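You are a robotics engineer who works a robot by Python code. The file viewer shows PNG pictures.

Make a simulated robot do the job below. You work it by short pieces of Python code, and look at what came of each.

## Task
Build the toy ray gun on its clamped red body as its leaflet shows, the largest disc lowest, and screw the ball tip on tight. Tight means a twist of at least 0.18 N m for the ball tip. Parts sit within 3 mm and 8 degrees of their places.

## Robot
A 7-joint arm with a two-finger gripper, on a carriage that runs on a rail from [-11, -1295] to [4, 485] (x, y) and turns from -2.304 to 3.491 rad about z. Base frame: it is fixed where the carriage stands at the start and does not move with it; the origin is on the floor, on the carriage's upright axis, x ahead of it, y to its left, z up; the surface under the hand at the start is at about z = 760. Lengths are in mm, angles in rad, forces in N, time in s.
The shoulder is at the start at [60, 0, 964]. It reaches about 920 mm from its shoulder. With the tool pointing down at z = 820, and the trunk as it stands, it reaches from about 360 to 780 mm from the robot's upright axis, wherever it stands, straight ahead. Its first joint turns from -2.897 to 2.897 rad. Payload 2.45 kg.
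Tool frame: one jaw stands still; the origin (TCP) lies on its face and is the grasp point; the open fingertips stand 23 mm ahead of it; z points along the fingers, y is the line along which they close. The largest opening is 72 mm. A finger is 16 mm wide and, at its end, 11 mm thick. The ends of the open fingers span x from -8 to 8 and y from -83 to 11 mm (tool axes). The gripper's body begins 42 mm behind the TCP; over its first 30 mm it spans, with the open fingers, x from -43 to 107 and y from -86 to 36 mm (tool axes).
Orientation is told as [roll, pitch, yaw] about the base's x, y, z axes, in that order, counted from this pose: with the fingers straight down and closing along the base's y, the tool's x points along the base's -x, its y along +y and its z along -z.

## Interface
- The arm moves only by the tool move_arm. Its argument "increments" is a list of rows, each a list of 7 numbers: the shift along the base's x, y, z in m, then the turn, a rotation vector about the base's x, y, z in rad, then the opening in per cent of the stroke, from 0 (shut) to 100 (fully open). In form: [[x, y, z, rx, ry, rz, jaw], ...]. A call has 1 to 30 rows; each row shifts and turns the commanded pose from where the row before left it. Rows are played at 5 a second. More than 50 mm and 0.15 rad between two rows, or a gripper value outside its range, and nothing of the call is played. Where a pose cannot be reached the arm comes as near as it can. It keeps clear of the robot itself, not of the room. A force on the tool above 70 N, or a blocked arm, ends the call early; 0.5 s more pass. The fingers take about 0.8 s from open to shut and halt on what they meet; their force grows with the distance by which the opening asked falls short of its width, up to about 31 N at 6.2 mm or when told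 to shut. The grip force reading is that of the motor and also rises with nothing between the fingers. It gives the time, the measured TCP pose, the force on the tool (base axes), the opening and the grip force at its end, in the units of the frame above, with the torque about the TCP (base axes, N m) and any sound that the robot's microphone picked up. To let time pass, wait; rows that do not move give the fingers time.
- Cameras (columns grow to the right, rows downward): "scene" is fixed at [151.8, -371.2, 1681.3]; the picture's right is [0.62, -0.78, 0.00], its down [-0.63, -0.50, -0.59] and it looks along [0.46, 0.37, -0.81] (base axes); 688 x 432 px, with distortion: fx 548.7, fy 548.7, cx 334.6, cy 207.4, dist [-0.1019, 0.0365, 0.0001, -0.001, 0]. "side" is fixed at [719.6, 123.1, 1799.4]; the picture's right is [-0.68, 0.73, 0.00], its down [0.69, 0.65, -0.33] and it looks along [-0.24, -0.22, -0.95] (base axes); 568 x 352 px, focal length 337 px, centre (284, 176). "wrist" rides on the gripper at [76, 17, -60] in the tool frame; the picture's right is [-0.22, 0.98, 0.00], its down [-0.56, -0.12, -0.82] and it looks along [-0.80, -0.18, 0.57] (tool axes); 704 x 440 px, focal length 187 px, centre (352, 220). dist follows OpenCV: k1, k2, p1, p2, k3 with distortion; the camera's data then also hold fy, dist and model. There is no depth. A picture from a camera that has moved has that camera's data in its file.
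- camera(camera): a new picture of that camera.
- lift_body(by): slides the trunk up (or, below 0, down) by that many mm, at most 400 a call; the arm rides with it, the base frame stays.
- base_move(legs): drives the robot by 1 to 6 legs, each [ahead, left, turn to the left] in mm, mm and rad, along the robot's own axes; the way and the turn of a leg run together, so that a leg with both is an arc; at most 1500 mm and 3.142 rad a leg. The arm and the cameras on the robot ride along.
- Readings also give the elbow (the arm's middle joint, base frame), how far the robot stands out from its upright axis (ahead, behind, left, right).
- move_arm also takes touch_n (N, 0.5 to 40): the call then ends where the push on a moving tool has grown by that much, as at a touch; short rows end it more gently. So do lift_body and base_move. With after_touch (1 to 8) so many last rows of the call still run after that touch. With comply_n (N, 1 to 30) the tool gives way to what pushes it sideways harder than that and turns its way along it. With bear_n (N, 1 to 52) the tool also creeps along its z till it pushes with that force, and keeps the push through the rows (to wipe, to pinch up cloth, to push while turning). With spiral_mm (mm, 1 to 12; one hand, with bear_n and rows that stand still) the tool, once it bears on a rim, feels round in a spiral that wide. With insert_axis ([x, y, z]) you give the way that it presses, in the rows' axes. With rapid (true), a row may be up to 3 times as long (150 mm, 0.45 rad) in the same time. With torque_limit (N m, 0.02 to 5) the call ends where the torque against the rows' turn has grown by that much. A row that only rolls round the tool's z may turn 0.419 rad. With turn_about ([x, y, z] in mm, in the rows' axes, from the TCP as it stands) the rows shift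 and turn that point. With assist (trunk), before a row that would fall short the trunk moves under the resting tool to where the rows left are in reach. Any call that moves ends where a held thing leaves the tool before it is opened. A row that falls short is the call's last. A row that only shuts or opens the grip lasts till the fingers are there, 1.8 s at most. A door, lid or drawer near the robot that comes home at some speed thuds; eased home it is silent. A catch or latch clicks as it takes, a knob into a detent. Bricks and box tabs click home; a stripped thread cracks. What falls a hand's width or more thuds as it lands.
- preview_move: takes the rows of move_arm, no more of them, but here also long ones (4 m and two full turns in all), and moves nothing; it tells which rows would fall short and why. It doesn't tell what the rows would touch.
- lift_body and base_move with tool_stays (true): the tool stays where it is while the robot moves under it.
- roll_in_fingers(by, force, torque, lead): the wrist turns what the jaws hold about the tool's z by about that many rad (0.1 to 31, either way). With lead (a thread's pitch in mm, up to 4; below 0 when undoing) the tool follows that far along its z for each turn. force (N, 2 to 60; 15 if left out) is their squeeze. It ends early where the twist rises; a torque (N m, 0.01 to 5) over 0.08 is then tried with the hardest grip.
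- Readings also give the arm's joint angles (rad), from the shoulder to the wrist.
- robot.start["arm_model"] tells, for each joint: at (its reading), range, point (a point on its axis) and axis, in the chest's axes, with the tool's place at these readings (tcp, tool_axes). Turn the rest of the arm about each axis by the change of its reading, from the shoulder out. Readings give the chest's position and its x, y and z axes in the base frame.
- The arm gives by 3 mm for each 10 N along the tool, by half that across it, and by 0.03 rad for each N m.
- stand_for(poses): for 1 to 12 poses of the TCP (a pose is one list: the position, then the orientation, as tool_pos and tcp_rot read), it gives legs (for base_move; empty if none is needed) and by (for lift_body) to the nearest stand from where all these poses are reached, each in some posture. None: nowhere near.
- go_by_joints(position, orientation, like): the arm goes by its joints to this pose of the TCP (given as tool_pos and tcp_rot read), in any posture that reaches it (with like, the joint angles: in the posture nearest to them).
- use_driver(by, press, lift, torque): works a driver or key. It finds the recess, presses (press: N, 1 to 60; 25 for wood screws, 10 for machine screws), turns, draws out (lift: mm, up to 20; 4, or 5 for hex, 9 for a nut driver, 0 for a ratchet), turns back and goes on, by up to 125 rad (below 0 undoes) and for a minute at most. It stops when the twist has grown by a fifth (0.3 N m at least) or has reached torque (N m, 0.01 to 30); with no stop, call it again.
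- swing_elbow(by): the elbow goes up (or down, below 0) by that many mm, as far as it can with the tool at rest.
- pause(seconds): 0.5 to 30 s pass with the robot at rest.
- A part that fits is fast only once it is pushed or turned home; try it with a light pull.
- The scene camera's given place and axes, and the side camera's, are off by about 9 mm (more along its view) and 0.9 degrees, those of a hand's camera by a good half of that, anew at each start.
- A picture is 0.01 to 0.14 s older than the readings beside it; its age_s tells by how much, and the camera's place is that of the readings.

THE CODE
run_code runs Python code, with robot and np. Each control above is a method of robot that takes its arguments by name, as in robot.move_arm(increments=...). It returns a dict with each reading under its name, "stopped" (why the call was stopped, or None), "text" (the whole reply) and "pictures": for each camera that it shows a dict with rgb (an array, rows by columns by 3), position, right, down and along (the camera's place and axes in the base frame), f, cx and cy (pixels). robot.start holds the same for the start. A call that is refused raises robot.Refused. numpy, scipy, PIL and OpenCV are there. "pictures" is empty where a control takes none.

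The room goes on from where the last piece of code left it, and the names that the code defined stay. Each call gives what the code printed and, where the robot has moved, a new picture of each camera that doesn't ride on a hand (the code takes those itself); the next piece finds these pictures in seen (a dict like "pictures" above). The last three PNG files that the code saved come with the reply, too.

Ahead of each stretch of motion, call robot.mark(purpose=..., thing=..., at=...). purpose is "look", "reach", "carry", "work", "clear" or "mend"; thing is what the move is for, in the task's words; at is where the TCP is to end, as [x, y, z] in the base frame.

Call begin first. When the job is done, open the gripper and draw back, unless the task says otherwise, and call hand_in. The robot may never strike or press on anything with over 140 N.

Request:
begin()

```text
The code runs in /workdir/runs/start0.
clock: 0.0
tool_pos: [522.7, 163.0, 1162.0]
tcp_rot: [-0.001, 0.0, 0.002]
force: [-0.4, 0.0, -0.5]
torque: [0.0, 0.02, 0.01]
finger_gap: 72.1
grip_force: 0.0
joint angles: [-0.262, 0.323, 0.108, 1.347, -0.586, 1.775, -0.183]
elbow: [219.6, 47.5, 1339.4]
trunk travel left (down, up): [-447.0, 143.0]
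robot x, y, heading: [0.4, 0.5, -0.005]
stands out: [574.0, 228.0, 696.0, 1506.0]
chest position: [-0.9, -0.5, 964.9]
chest axes: [[1.0, 0.0, 0.0], [0.0, 1.0, 0.0], [0.0, 0.0, 1.0]]
at 0 s; pictures: scene, side
```

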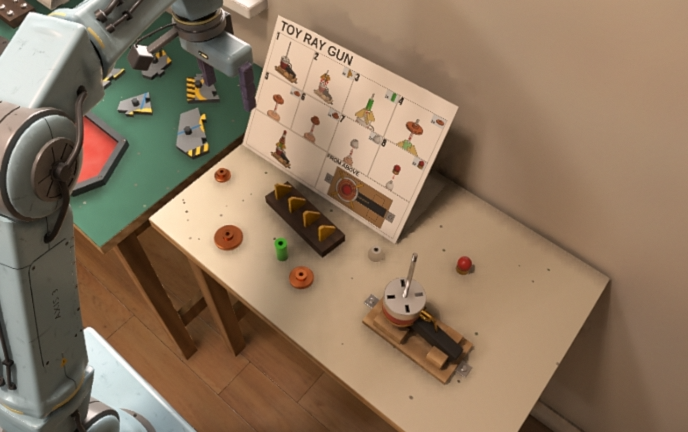

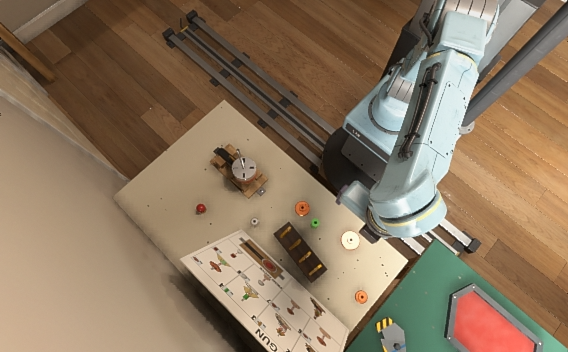

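```python
import cv2, json
from PIL import Image
print({k:v for k,v in robot.start.items() if k not in('pictures',)})
P={}
for c in ['scene','side','wrist']:
    r=robot.camera(camera=c)
    P[c]=r['pictures'][c]
    print(c,{k:v for k,v in P[c].items() if k!='rgb'})
def crop(img,box,s,name):
    x0,y0,x1,y1=box
    im=Image.fromarray(img[y0:y1,x0:x1]).resize((int((x1-x0)*s),int((y1-y0)*s)),Image.LANCZOS); im.save(name)
crop(P['scene']['rgb'],(230,0,480,250),5,'a.png')
crop(P['scene']['rgb'],(190,140,500,400),4.5,'b.png')
crop(P['wrist']['rgb'],(0,0,704,440),2,'c.png')
```

```text
{'stopped': None, 'text': 'clock: 0.0\ntool_pos: [522.7, 163.0, 1162.0]\ntcp_rot: [-0.001, 0.0, 0.002]\nforce: [-0.4, 0.0, -0.5]\ntorque: [0.0, 0.02, 0.01]\nfinger_gap: 72.1\ngrip_force: 0.0\njoint angles: [-0.262, 0.323, 0.108, 1.347, -0.586, 1.775, -0.183]\nelbow: [219.6, 47.5, 1339.4]\ntrunk travel left (down, up): [-447.0, 143.0]\nrobot x, y, heading: [0.4, 0.5, -0.005]\nstands out: [574.0, 228.0, 696.0, 1506.0]\nchest position: [-0.9, -0.5, 964.9]\nchest axes: [[1.0, 0.0, 0.0], [0.0, 1.0, 0.0], [0.0, 0.0, 1.0]]', 'clock': 0.0, 'tool_pos': [522.7, 163.0, 1162.0], 'tcp_rot': [-0.001, 0.0, 0.002], 'force': [-0.4, 0.0, -0.5], 'torque': [0.0, 0.02, 0.01], 'finger_gap': 72.1, 'grip_force': 0.0, 'joint angles': [-0.262, 0.323, 0.108, 1.347, -0.586, 1.775, -0.183], 'elbow': [219.6, 47.5, 1339.4], 'trunk travel left (down, up)': [-447.0, 143.0], 'robot x, y, heading': [0.4, 0.5, -0.005], 'stands out': [574.0, 228.0, 696.0, 1506.0], 'chest position': [-0.9, -0.5, 964.9], 'chest axes': [[1.0, 0.0, 0.0], [0.0, 1.0, 0.0], [0.0, 0.0, 1.0]], 'arm_model': {'at': [-0.26128, 0.32254, 0.10856, 1.34757, -0.58556, 1.7757, -0.18361], 'range': [[-2.86234, 2.86234], [-1.46608, 2.05949], [-2.56563, 2.56563], [0.03491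, 2.56563], [-2.86234, 2.86234], [-2.86234, 2.86234], [-3.00197, 3.00197]], 'point': [[60.0, 0.0, -168.4], [60.0, 0.0, 0.0], [97.3, 10.0, 115.5], [218.1, 46.6, 372.9], [318.3, 83.8, 400.9], [523.0, 162.6, 379.4], [523.1, 162.6, 309.4]], 'axis': [[0.0, 0.0, -1.0], [-0.2583, 0.9661, 0.0], [0.3062, 0.0819, 0.9485], [-0.356, 0.9338, 0.0343], [0.9288, 0.3577, -0.0973], [0.1583, 0.8515, -0.5], [0.0002, 0.0002, -1.0]], 'slides': [False, False, False, False, False, False, False], 'tcp': [523.1, 162.6, 197.8], 'tool_axes': [[-1.0, 0.0, -0.0002], [0.0, 1.0, 0.0002], [0.0002, 0.0002, -1.0]]}}
scene {'position': array([ 151.8, -371.2, 1681.3]), 'right': array([ 0.6232, -0.7821,  0.    ]), 'down': array([-0.6333, -0.5046, -0.5868]), 'along': array([ 0.4589,  0.3657, -0.8097]), 'f': 548.7, 'cx': 334.6, 'cy': 207.4, 'fy': 548.7, 'dist': array([-1.019e-01,  3.650e-02,  1.000e-04, -1.000e-03,  0.000e+00]), 'model': 'radial', 'age_s': 0.135}
side {'position': array([ 719.6,  123.1, 1799.4]), 'right': array([-0.6844,  0.7291,  0.    ]), 'down': array([ 0.6895,  0.6472, -0.325 ]), 'along': array([-0.237 , -0.2224, -0.9457]), 'f': 337.0, 'cx': 284.0, 'cy': 176.0, 'age_s': 0.123}
wrist {'position': array([ 447.5,  180.6, 1221.3]), 'right': array([ 2.182e-01,  9.759e-01, -1.000e-04]), 'down': array([ 0.5602, -0.1251,  0.8189]), 'along': array([ 0.7991, -0.1787, -0.574 ]), 'f': 186.7, 'cx': 352.0, 'cy': 220.0, 'age_s': 0.113}
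at 0 s; pictures: a.png, b.png, c.png
```

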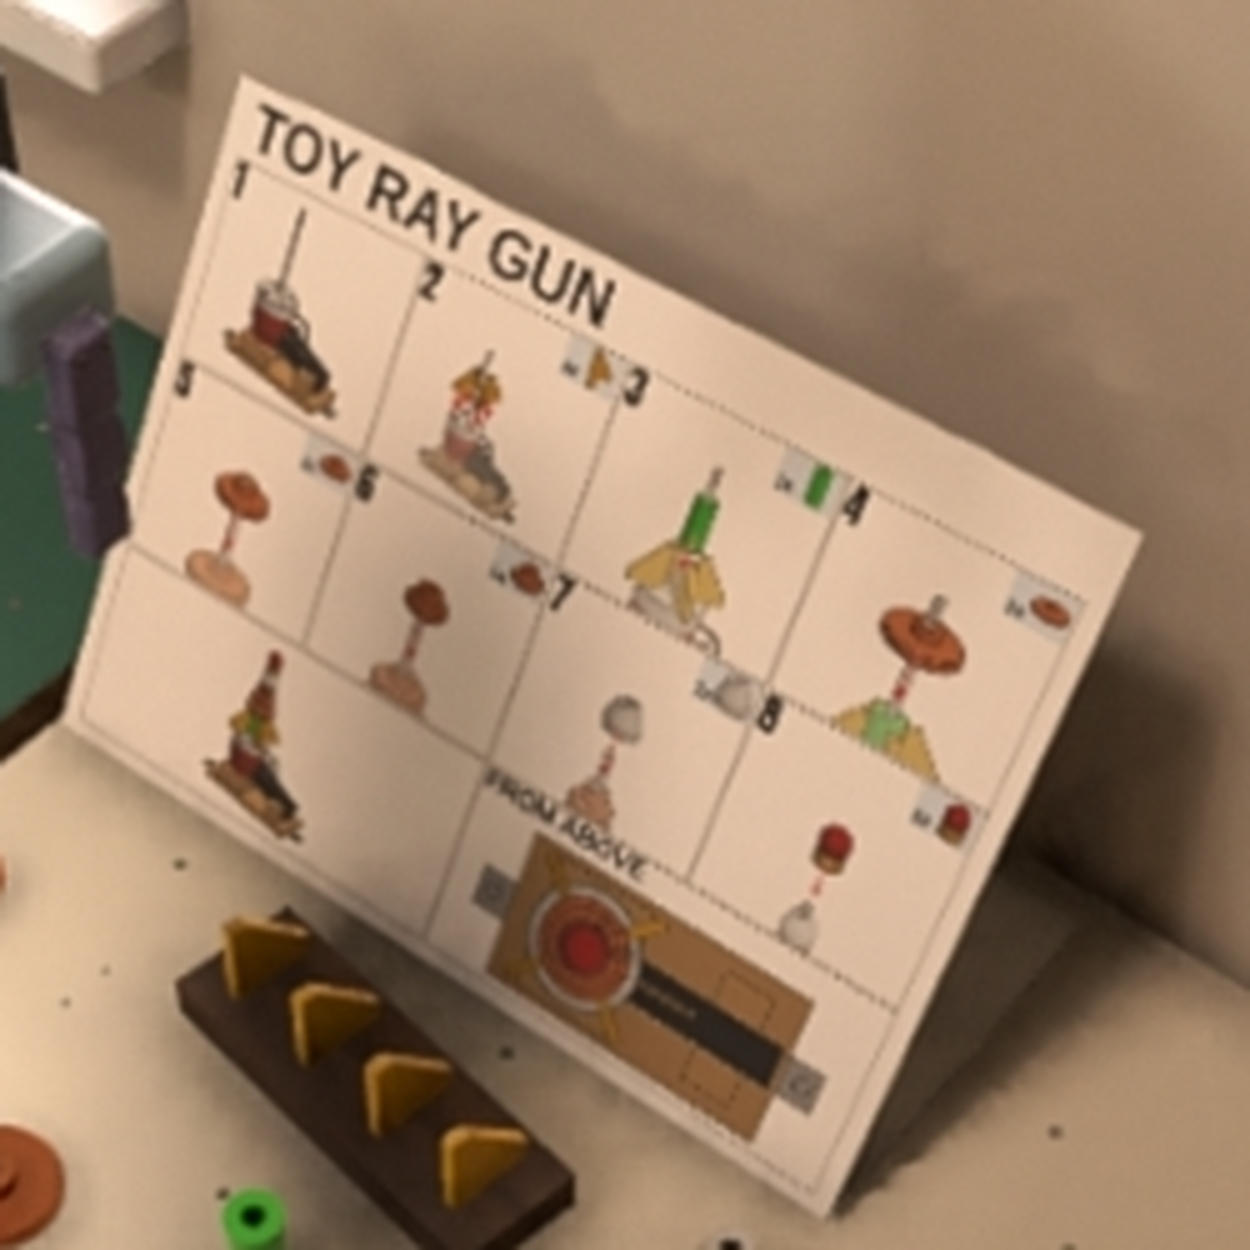

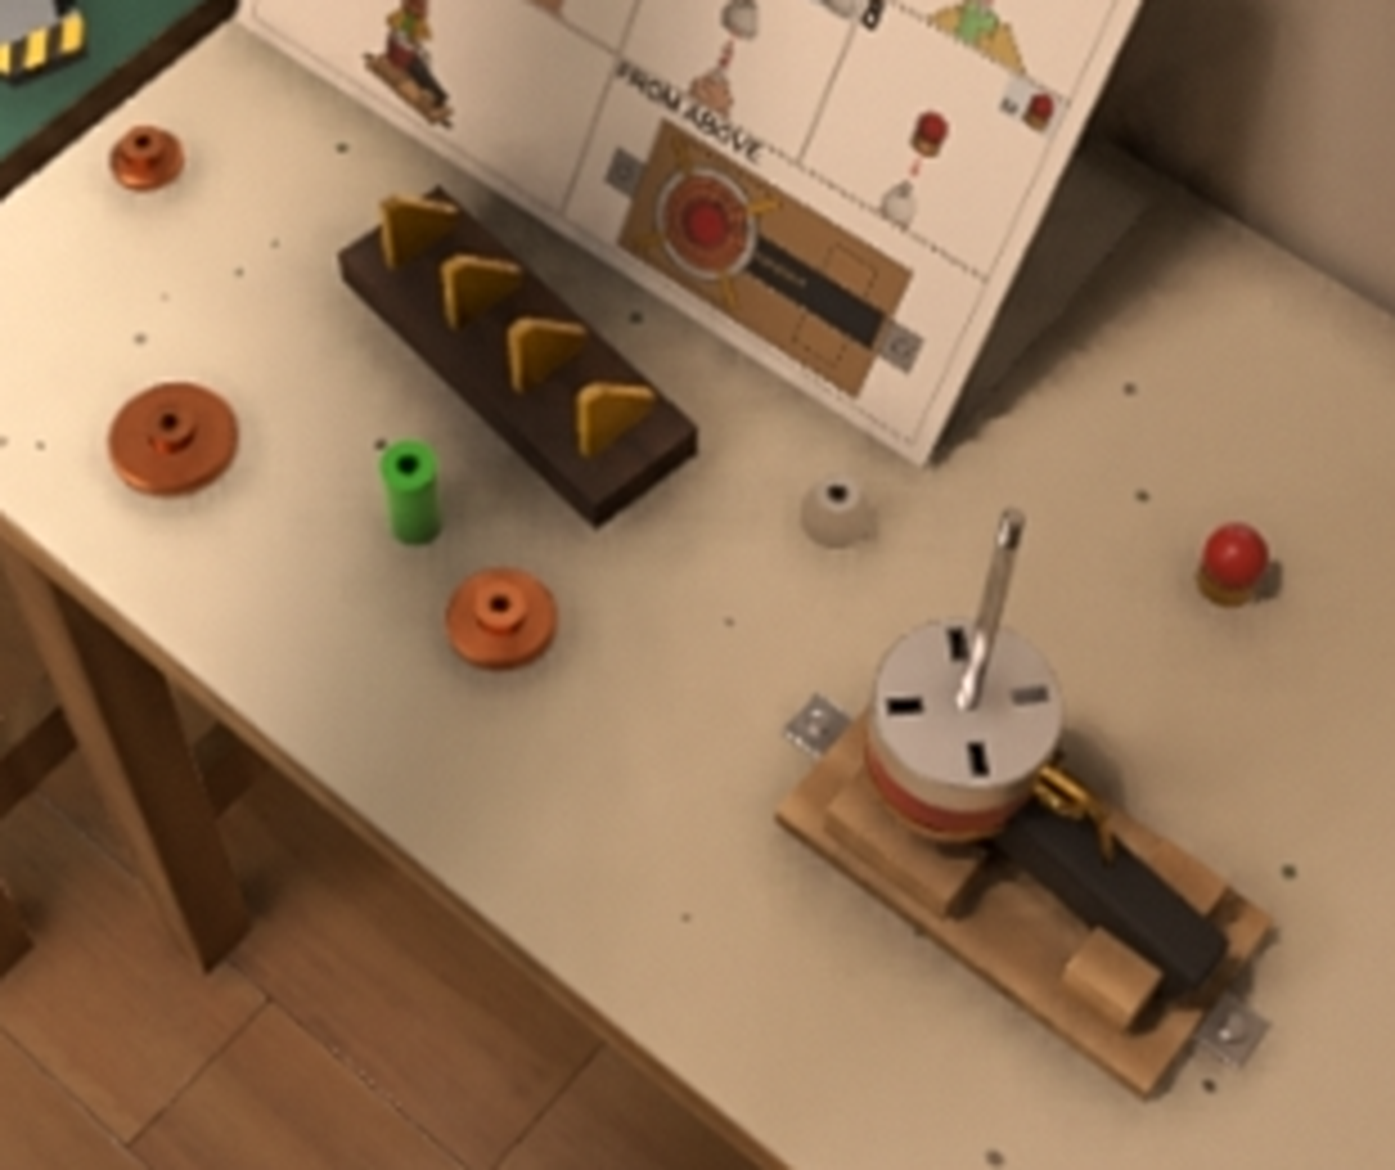

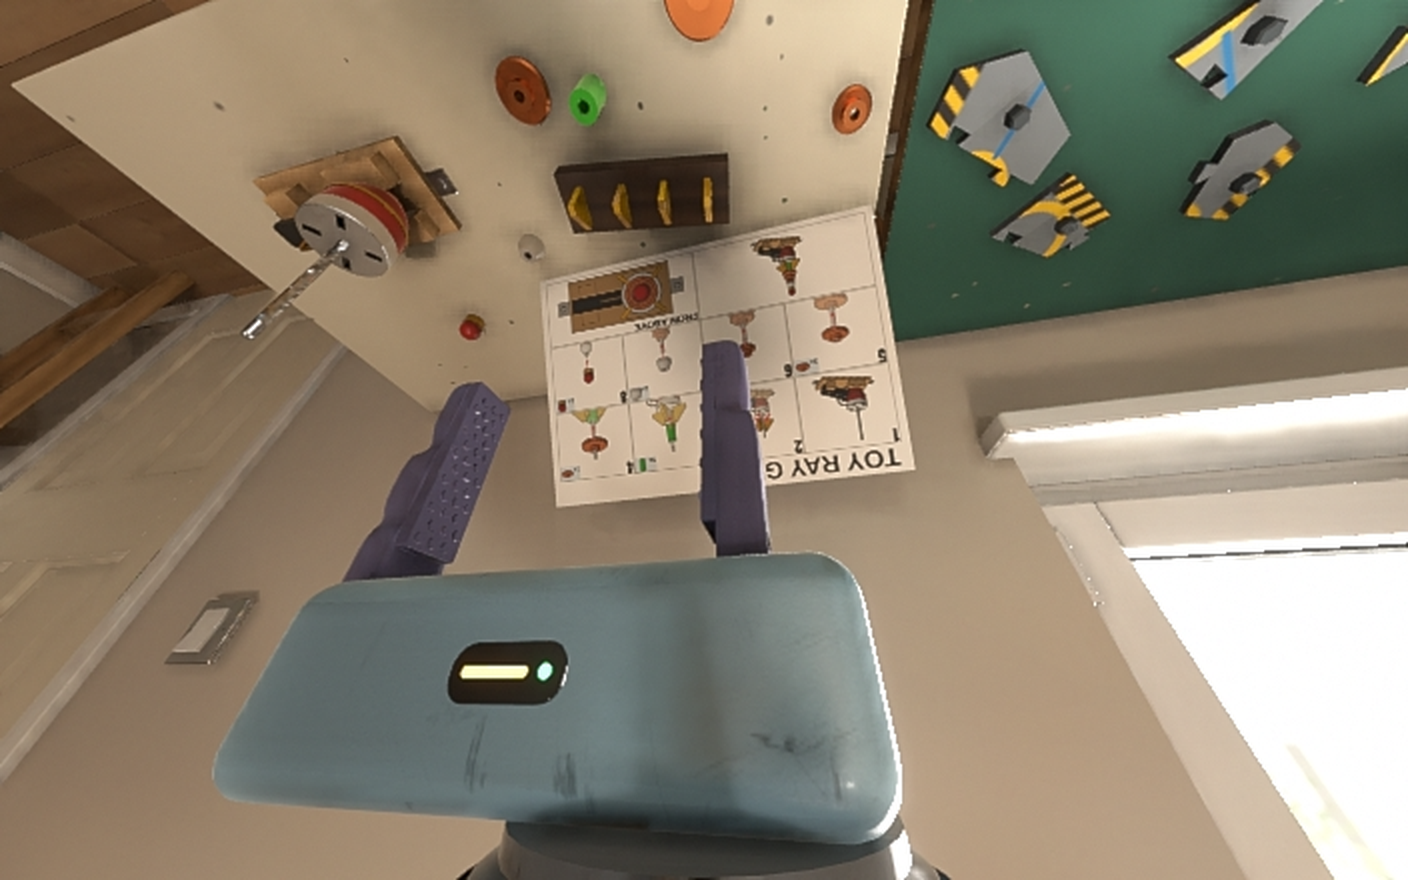

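```python
def avgpic(c,n=6):
    ims=[]
    for i in range(n):
        p=robot.camera(camera=c)['pictures'][c]; ims.append(p['rgb'].astype(np.float32))
    p=dict(p); p['rgb']=np.clip(np.mean(ims,0)+.5,0,255).astype(np.uint8); 
    print(c,'noise',np.std(ims,0).mean())
    return p
for c in P: P[c]=avgpic(c)
P0=dict(P)
def rect(img,pts,W,H,name):
    M=cv2.getPerspectiveTransform(np.float32(pts),np.float32([[0,0],[W,0],[W,H],[0,H]]))
    Image.fromarray(cv2.warpPerspective(img,M,(W,H),flags=cv2.INTER_CUBIC)).save(name)
rect(P['scene']['rgb'],[[230+243/5,75/5],[230+1143/5,535/5],[230+826/5,1220/5],[230+57/5,722/5]],1600,1200,'a.png')
crop(P['side']['rgb'],(180,130,390,320),6,'b.png')
crop(P['wrist']['rgb'][::-1,::-1].copy(),(240,180,600,440),4.4,'c.png')
```

```text
scene noise 0.67205274
side noise 0.66292363
wrist noise 5.6356406
at 0 s; pictures: a.png, b.png, c.png
```

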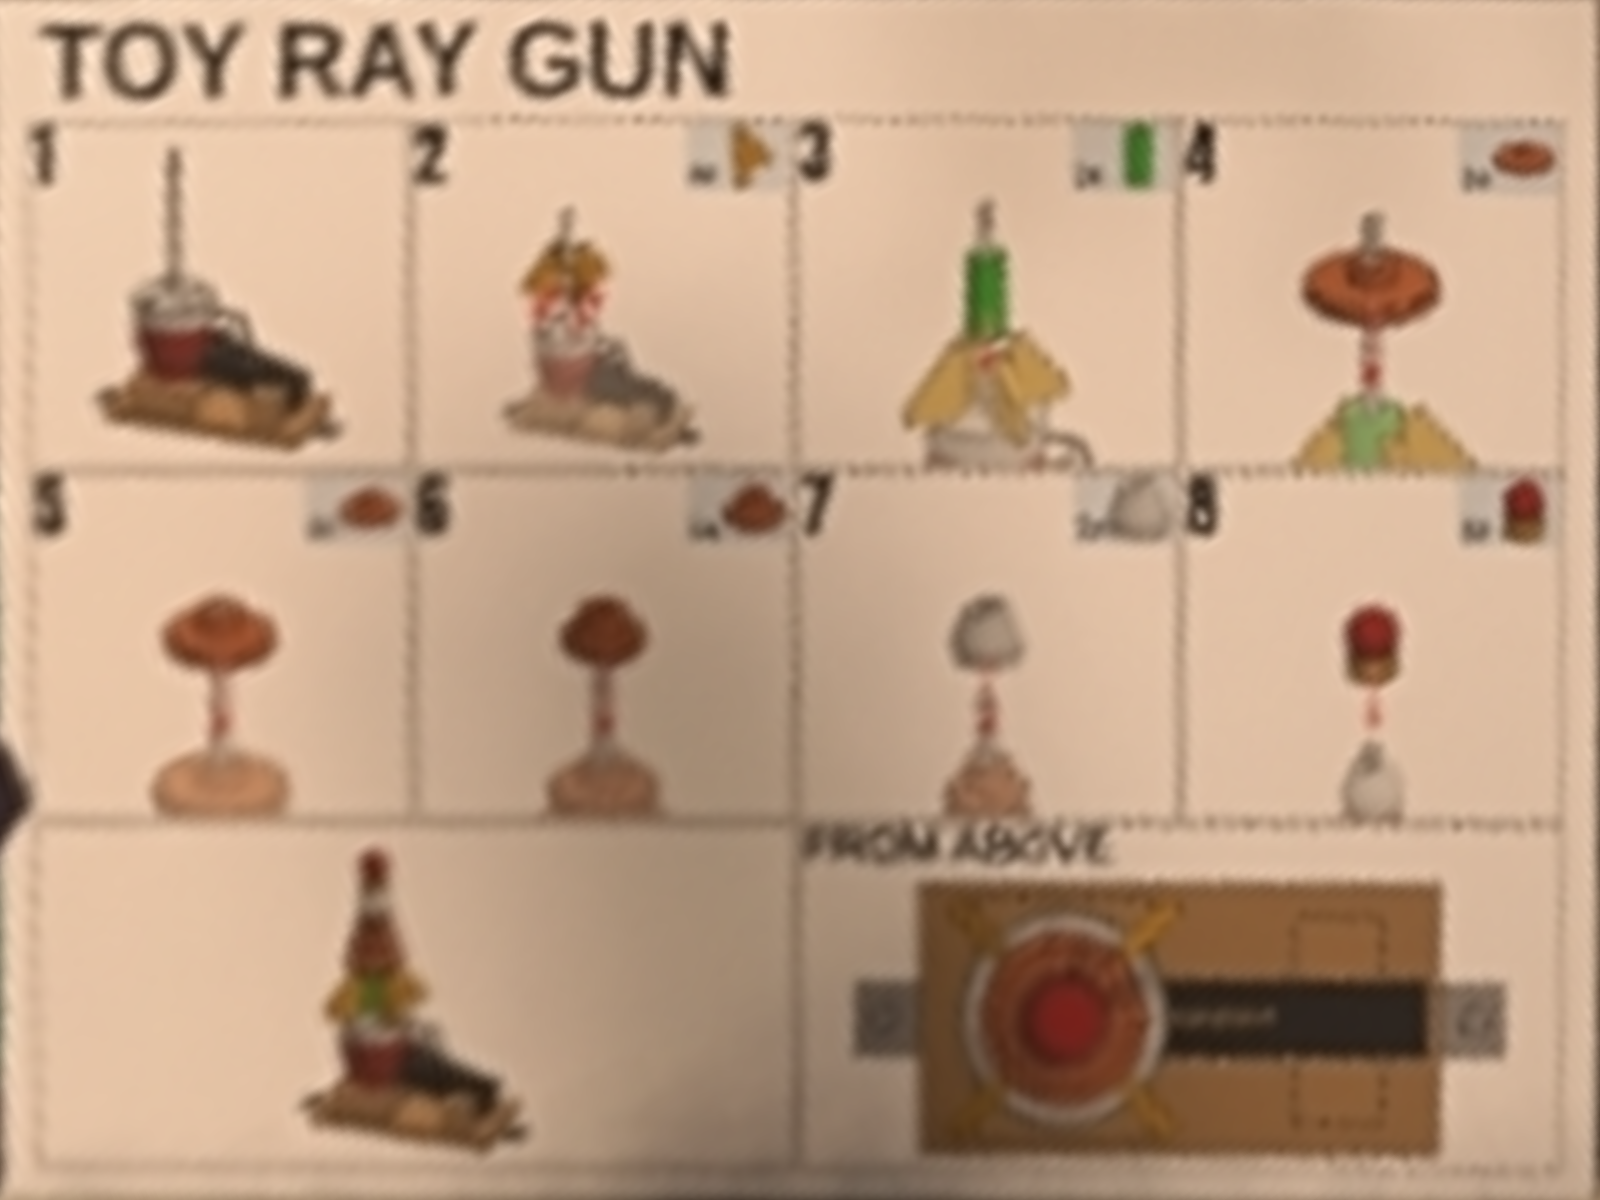

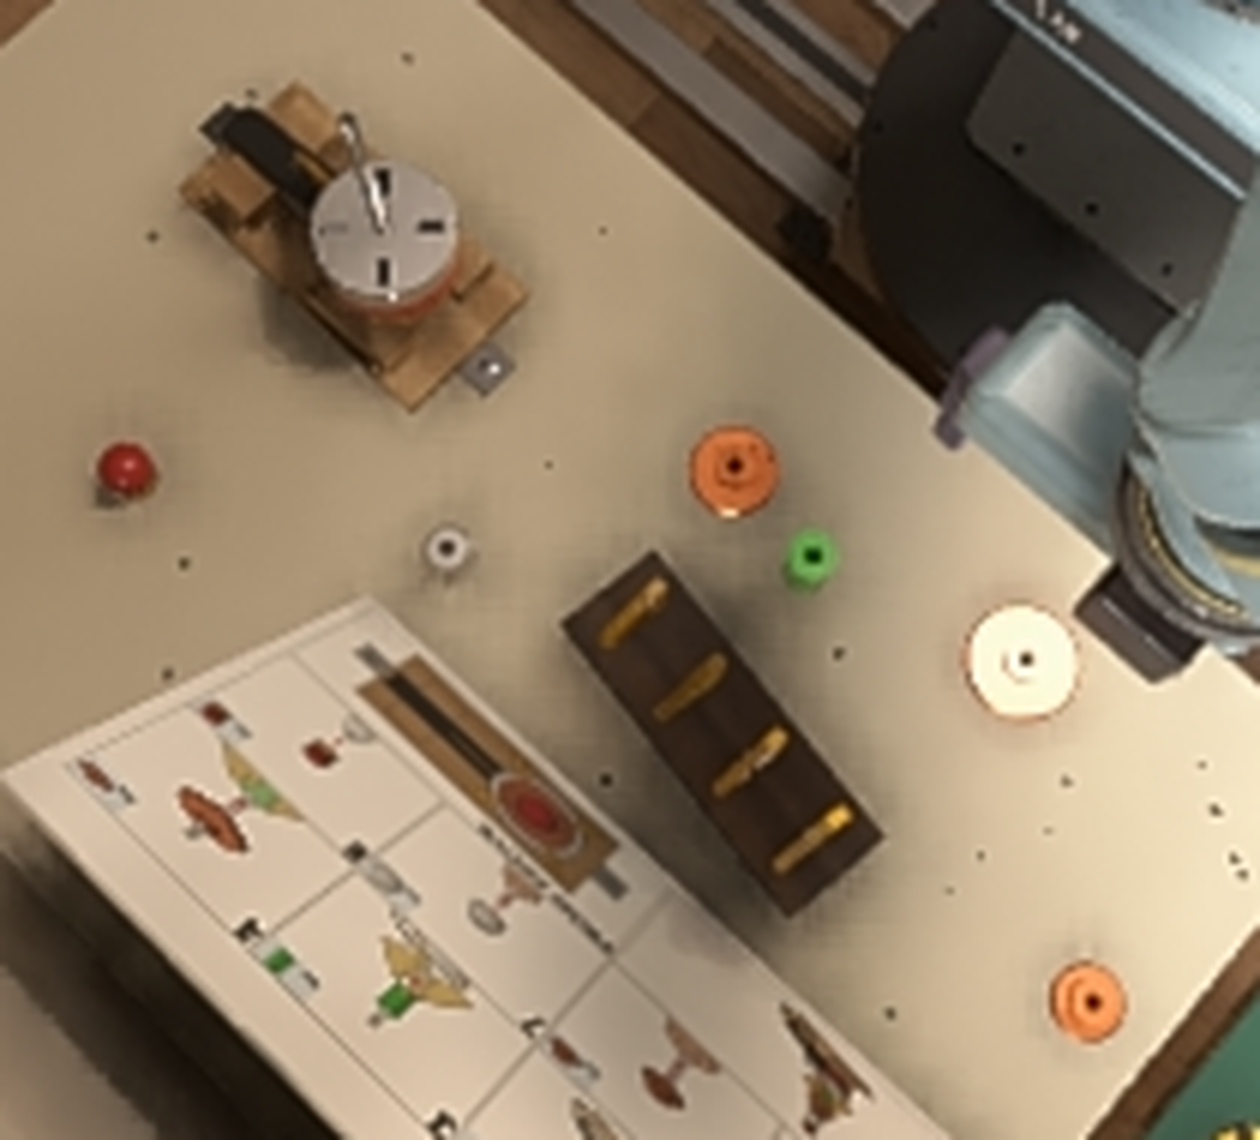

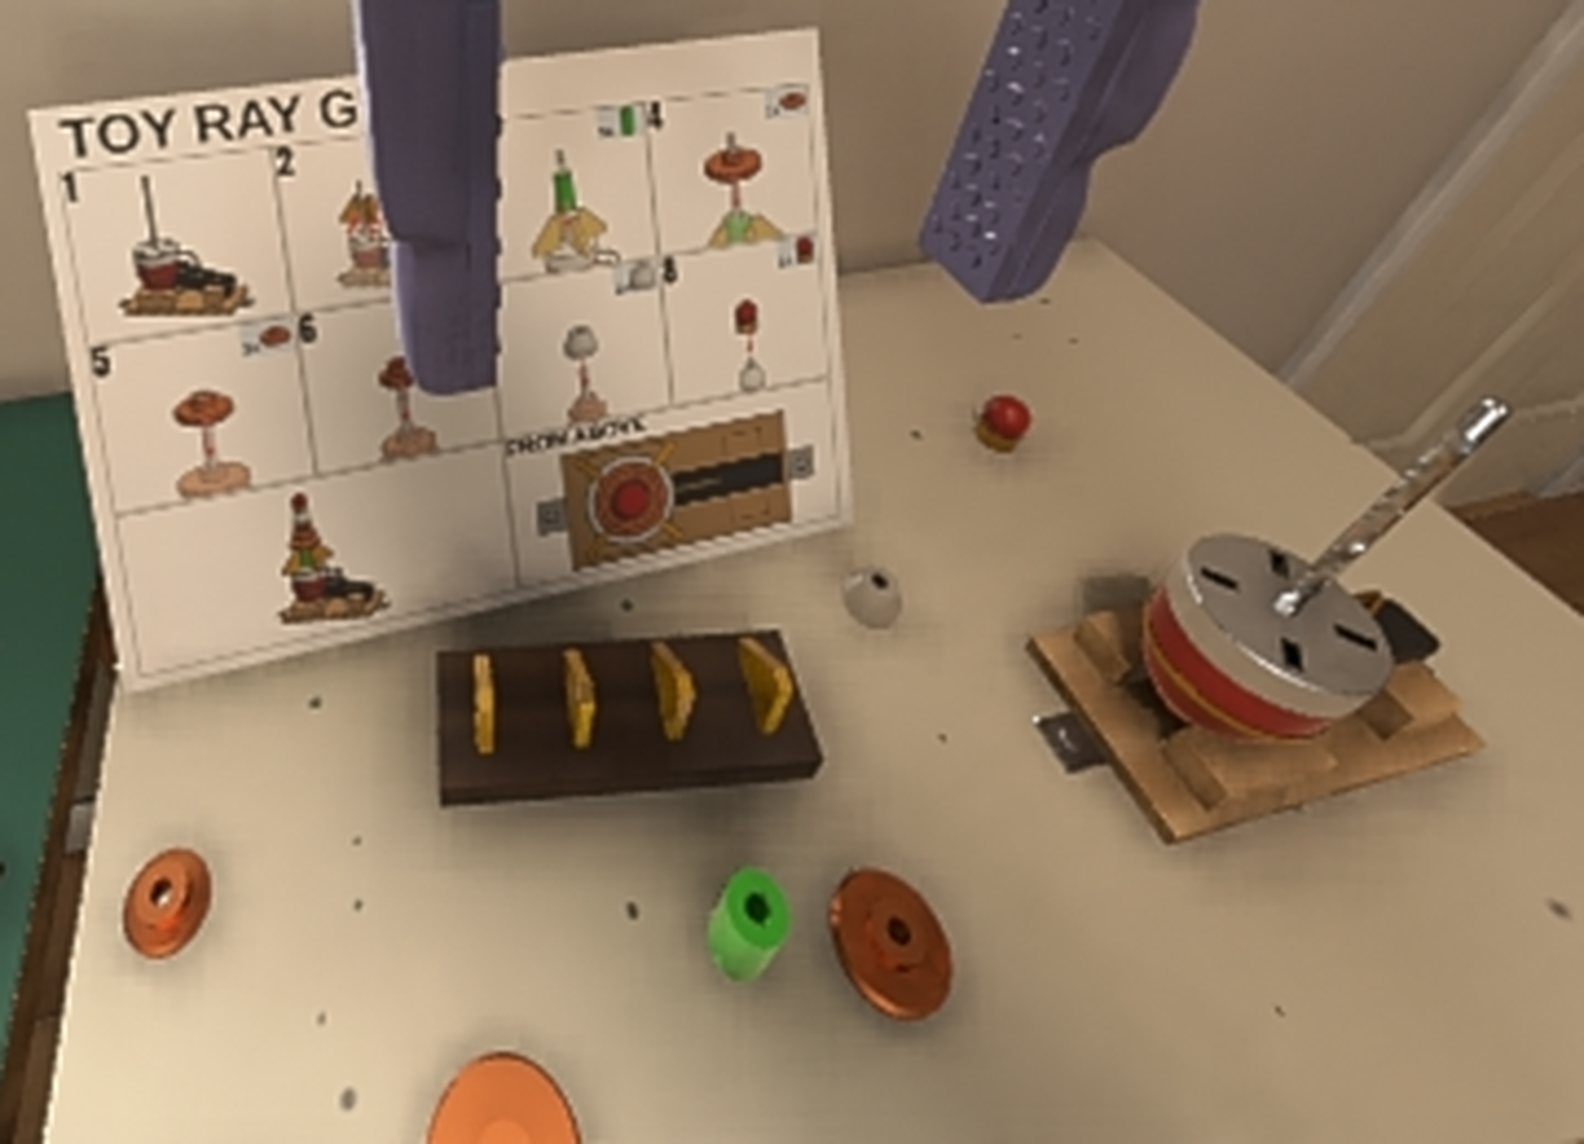

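```python
from scipy.spatial.transform import Rotation as Ro
from scipy.optimize import least_squares
np.set_printoptions(precision=2,suppress=True,linewidth=160)
R0=np.diag([-1.,1,-1])
def Rtool(rpy): return Ro.from_euler('xyz',rpy).as_matrix()@R0
def rpy_of(R): return Ro.from_matrix(R@R0).as_euler('xyz')
def camR(p):
    R=np.array([p['right'],p['down'],p['along']]).T
    u,s,vt=np.linalg.svd(R); return u@vt
CORR={'scene':np.zeros(6),'side':np.zeros(6),'wrist':np.zeros(6)}
V={}  # views
def addview(name,cam,p,rd=None):
    V[name]=dict(cam=cam,p=p,R=camR(p),t=np.array(p['position'],float),d=np.zeros(6),rd=rd)
def pose(v,c=None,d=None):
    c=CORR[v['cam']] if c is None else c
    d=v['d'] if d is None else d
    return Ro.from_rotvec(d[3:]).as_matrix()@v['R']@Ro.from_rotvec(c[3:]).as_matrix(), v['t']+v['R']@c[:3]+d[:3]
def proj(v,X,c=None,d=None):
    if isinstance(v,str): v=V[v]
    R,t=pose(v,c,d); p=v['p']
    Y=(np.atleast_2d(X)-t)@R; x=Y[:,0]/Y[:,2]; y=Y[:,1]/Y[:,2]
    if 'dist' in p:
        k1,k2,p1,p2,k3=p['dist']; r2=x*x+y*y; g=1+k1*r2+k2*r2*r2+k3*r2**3
        x,y=x*g+2*p1*x*y+p2*(r2+2*x*x), y*g+p1*(r2+2*y*y)+2*p2*x*y
    return np.c_[p['f']*x+p['cx'],p.get('fy',p['f'])*y+p['cy']]
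def ray(v,uv):
    if isinstance(v,str): v=V[v]
    R,t=pose(v); p=v['p']
    K=np.array([[p['f'],0,p['cx']],[0,p.get('fy',p['f']),p['cy']],[0,0,1]])
    q=cv2.undistortPoints(np.array([[uv]],float),K,np.array(p.get('dist',np.zeros(5)),float))[0,0]
    d=R@np.r_[q,1]; return t,d/np.linalg.norm(d)
def onz(v,uv,z):
    t,d=ray(v,uv); return t+d*(z-t[2])/d[2]
def tri(obs):
    A=np.zeros((3,3));b=np.zeros(3)
    for v,uv in obs.items():
        t,d=ray(v,uv);M=np.eye(3)-np.outer(d,d);A+=M;b+=M@t
    return np.linalg.solve(A,b)
addview('sc','scene',P0['scene']);addview('si','side',P0['side']);addview('w0','wrist',P0['wrist'],robot.start)
sc=dict(dS=(143,142),dL=(170,421),gr=(407,463),dM=(499,603),cone=(838,492),ball=(1235,555),rodT=(1012,517),rodB=(968,702),sA=(957,644),sB=(904,706),sC=(978,759),sD=(1030,695),
 k1=(342,148),k2=(275,243),k3=(239,272),k4=(165,297),k5=(140,339),k6=(381,443),k7=(636,318),k8=(729,622),k9=(686,917),k10=(1130,388),k11=(1142,496),k12=(1289,872))
si=dict(dS=(1093,1001),dL=(1026,659),gr=(813,555),dM=(735,465),cone=(446,547),ball=(126,468),rodT=(347,122),rodB=(384,228),sA=(384,272),sB=(431,226),sC=(384,182),sD=(335,228),
 k1=(890,1013),k2=(950,890),k3=(981,855),k4=(1048,830),k5=(1066,780),k6=(839,653),k7=(605,779),k8=(548,464),k9=(602,231),k10=(168,674),k11=(184,563),k12=(152,236))
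w0=dict(dS=(161,892),gr=(757,908),dM=(898,931),cone=(879,580),ball=(1006,416),rodT=(1494,408),rodB=(1287,604),sA=(1219,577),sB=(1293,655),sC=(1356,637),sD=(1281,562),
 k1=(315,703),k2=(357,841),k3=(358,905),k4=(321,1019),k5=(348,1099),k6=(632,910),k7=(627,605),k8=(942,737),k9=(1279,1010),k11=(916,434))
OBS={}
def ob(n,v,uv): OBS.setdefault(n,{})[v]=np.array(uv,float)
def blob(v,uv,r=3):
    g=V[v]['p']['rgb'].astype(float).mean(2); uv=np.array(uv,float)
    for it in range(3):
        x0,y0=int(uv[0]),int(uv[1]); w=g[y0-r-1:y0+r+2,x0-r-1:x0+r+2]
        yy,xx=np.mgrid[y0-r-1:y0+r+2,x0-r-1:x0+r+2]+.5
        bg=np.median(w); wt=np.clip(bg-w-0.15*(bg-w.min()),0,None)*(np.hypot(xx-uv[0],yy-uv[1])<=r)
        uv=np.array([(wt*xx).sum(),(wt*yy).sum()])/wt.sum()
    return uv
for n,q in sc.items(): ob(n,'sc',(190+q[0]/4.5,140+q[1]/4.5))
for n,q in si.items(): ob(n,'si',(180+q[0]/6,130+q[1]/6))
for n,q in w0.items(): ob(n,'w0',(704-240-q[0]/4.4,440-180-q[1]/4.4))
for n in OBS:
    if n[0]=='k':
        for v in OBS[n]: OBS[n][v]=blob(v,OBS[n][v],2)
PT={}
def BA(verbose=True,extra=None):
    names=[n for n in OBS if len(OBS[n])>=2]
    used=sorted({v for n in names for v in OBS[n]})
    wv=[v for v in used if V[v]['cam']=='wrist']
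    cams=['scene','side','wrist']
    x0=np.r_[np.concatenate([CORR[c] for c in cams]),np.concatenate([V[v]['d'] for v in wv]),PT.get('ztab',760.),np.concatenate([tri(OBS[n]) for n in names])]
    o=18+6*len(wv)
    idx={v:[i for i,n in enumerate(names) if v in OBS[n]] for v in used}
    uv={v:np.array([OBS[names[i]][v] for i in idx[v]]) for v in used}
    ks=[i for i,n in enumerate(names) if n[0]=='k']
    def f(x,rep=False):
        C={c:x[6*i:6*i+6] for i,c in enumerate(cams)}; D={v:x[18+6*i:24+6*i] for i,v in enumerate(wv)}
        zt=x[o]; X=x[o+1:].reshape(-1,3); r=[]
        for v in used:
            e=proj(V[v],X[idx[v]],C[V[v]['cam']],D.get(v,np.zeros(6)))-uv[v]
            if rep: print(v,'rms %.2f'%np.sqrt((e**2).mean()),[(names[i],list(np.round(q,1))) for i,q in zip(idx[v],e) if np.abs(q).max()>0.7])
            r.append(e.ravel()/0.3)
        for c in cams:
            s=0.55 if c=='wrist' else 1
            r.append(C[c]/(s*np.array([5,5,8,.01,.01,.01])))
        for v in wv: r.append(D[v]/np.array([.4,.4,.4,.0015,.0015,.0015]))
        r.append((X[ks,2]-zt)/0.3); r.append([(zt-ZT[0])/ZT[1]])
        if extra: r.append(extra(dict(zip(names,X)),C))
        return np.concatenate(r)
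    s=least_squares(f,x0,loss='soft_l1',f_scale=2,x_scale='jac'); x=s.x
    for i,c in enumerate(cams): CORR[c]=x[6*i:6*i+6].copy()
    for i,v in enumerate(wv): V[v]['d']=x[18+6*i:24+6*i].copy()
    PT['ztab']=x[o]; sd=np.sqrt(np.diag(np.linalg.inv(s.jac.T@s.jac)))
    for i,n in enumerate(names): PT[n]=x[o+1+3*i:o+4+3*i].copy()
    if verbose:
        f(x,True); print('ztab',x[o],sd[o])
        for i,c in enumerate(cams): print(c,CORR[c][:3],np.degrees(CORR[c][3:]),'sd',sd[6*i:6*i+3],np.degrees(sd[6*i+3:6*i+6]))
        for i,n in enumerate(names):
            if n[0]!='k': print(n,PT[n],sd[o+1+3*i:o+4+3*i])
ZT=[760,3]
BA()
```

```text
sc rms 0.09 []
si rms 0.10 []
w0 rms 0.11 []
ztab 758.2513981186471 2.8429939528363257
scene [-1.   -9.35 -2.13] [-0.26 -0.19 -0.71] sd [3.52 3.62 5.68] [0.18 0.2  0.22]
side [-1.4   0.92  7.32] [-0.18 -0.09  0.57] sd [3.68 3.75 4.95] [0.23 0.24 0.24]
wrist [-1.17  0.06 -3.77] [-0.24 -0.08  0.03] sd [2.57 2.25 3.38] [0.2  0.24 0.21]
dS [584.74 291.81 776.99] [3.87 3.47 3.14]
dL [481.45 167.25 777.1 ] [3.75 3.15 3.16]
gr [519.46  57.39 806.91] [3.62 2.95 2.81]
dM [505.47  -4.52 776.82] [3.68 3.04 2.91]
cone [637.11 -83.   780.74] [3.84 3.31 2.94]
ball [ 718.98 -232.77  780.46] [4.16 3.84 3.03]
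rodT [ 551.53 -199.8   995.44] [3.5  3.27 2.31]
rodB [ 551.31 -200.51  863.91] [3.7  3.41 2.63]
sA [ 568.12 -183.45  863.96] [3.69 3.37 2.61]
sB [ 534.57 -183.2   863.51] [3.67 3.34 2.6 ]
sC [ 534.4  -216.72  863.38] [3.72 3.45 2.61]
sD [ 567.62 -217.06  864.47] [3.73 3.48 2.62]
at 0 s; pictures: none, as the robot has not moved
```

```python
from PIL import ImageDraw
def zoom(v,c,hw,hh,s,name=None,pts=None,lines=None,grid=10,gain=1.0):
    img=V[v]['p']['rgb']
    if len(c)==3: c=proj(v,np.array(c,float))[0]
    x0,y0=int(c[0]-hw),int(c[1]-hh)
    im=Image.fromarray(np.clip(img*float(gain),0,255).astype(np.uint8)).crop((x0,y0,x0+2*hw,y0+2*hh)).resize((int(2*hw*s),int(2*hh*s)),Image.BICUBIC)
    d=ImageDraw.Draw(im)
    if grid:
        for x in range(x0,x0+2*hw):
            if x%grid==0: d.line([((x-x0)*s,0),((x-x0)*s,8)],fill='cyan'); d.text(((x-x0)*s+2,8),str(x),fill='cyan')
        for y in range(y0,y0+2*hh):
            if y%grid==0: d.line([(0,(y-y0)*s),(8,(y-y0)*s)],fill='cyan'); d.text((10,(y-y0)*s-4),str(y),fill='cyan')
    if pts is not None:
        for q in (proj(v,np.array(pts,float))-[x0,y0])*s: d.ellipse([q[0]-2,q[1]-2,q[0]+2,q[1]+2],fill='magenta')
    for L in (lines or []):
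        q=(proj(v,np.array(L,float))-[x0,y0])*s; d.line([tuple(a) for a in q],fill=(0,255,255),width=1)
    if name: im.save(name)
    print(name,v,'origin',x0,y0,'scale',s)
    return im
cen=[597,95,790]
zoom('sc',cen,45,42,14,'a.png',gain=1.5);zoom('si',cen,32,34,18,'b.png',gain=1.5);zoom('w0',cen,48,26,16,'c.png',gain=1.5);
```

```text
a.png sc origin 248 169 scale 14
b.png si origin 275 217 scale 18
c.png w0 origin 280 67 scale 16
at 0 s; pictures: a.png, b.png, c.png
```

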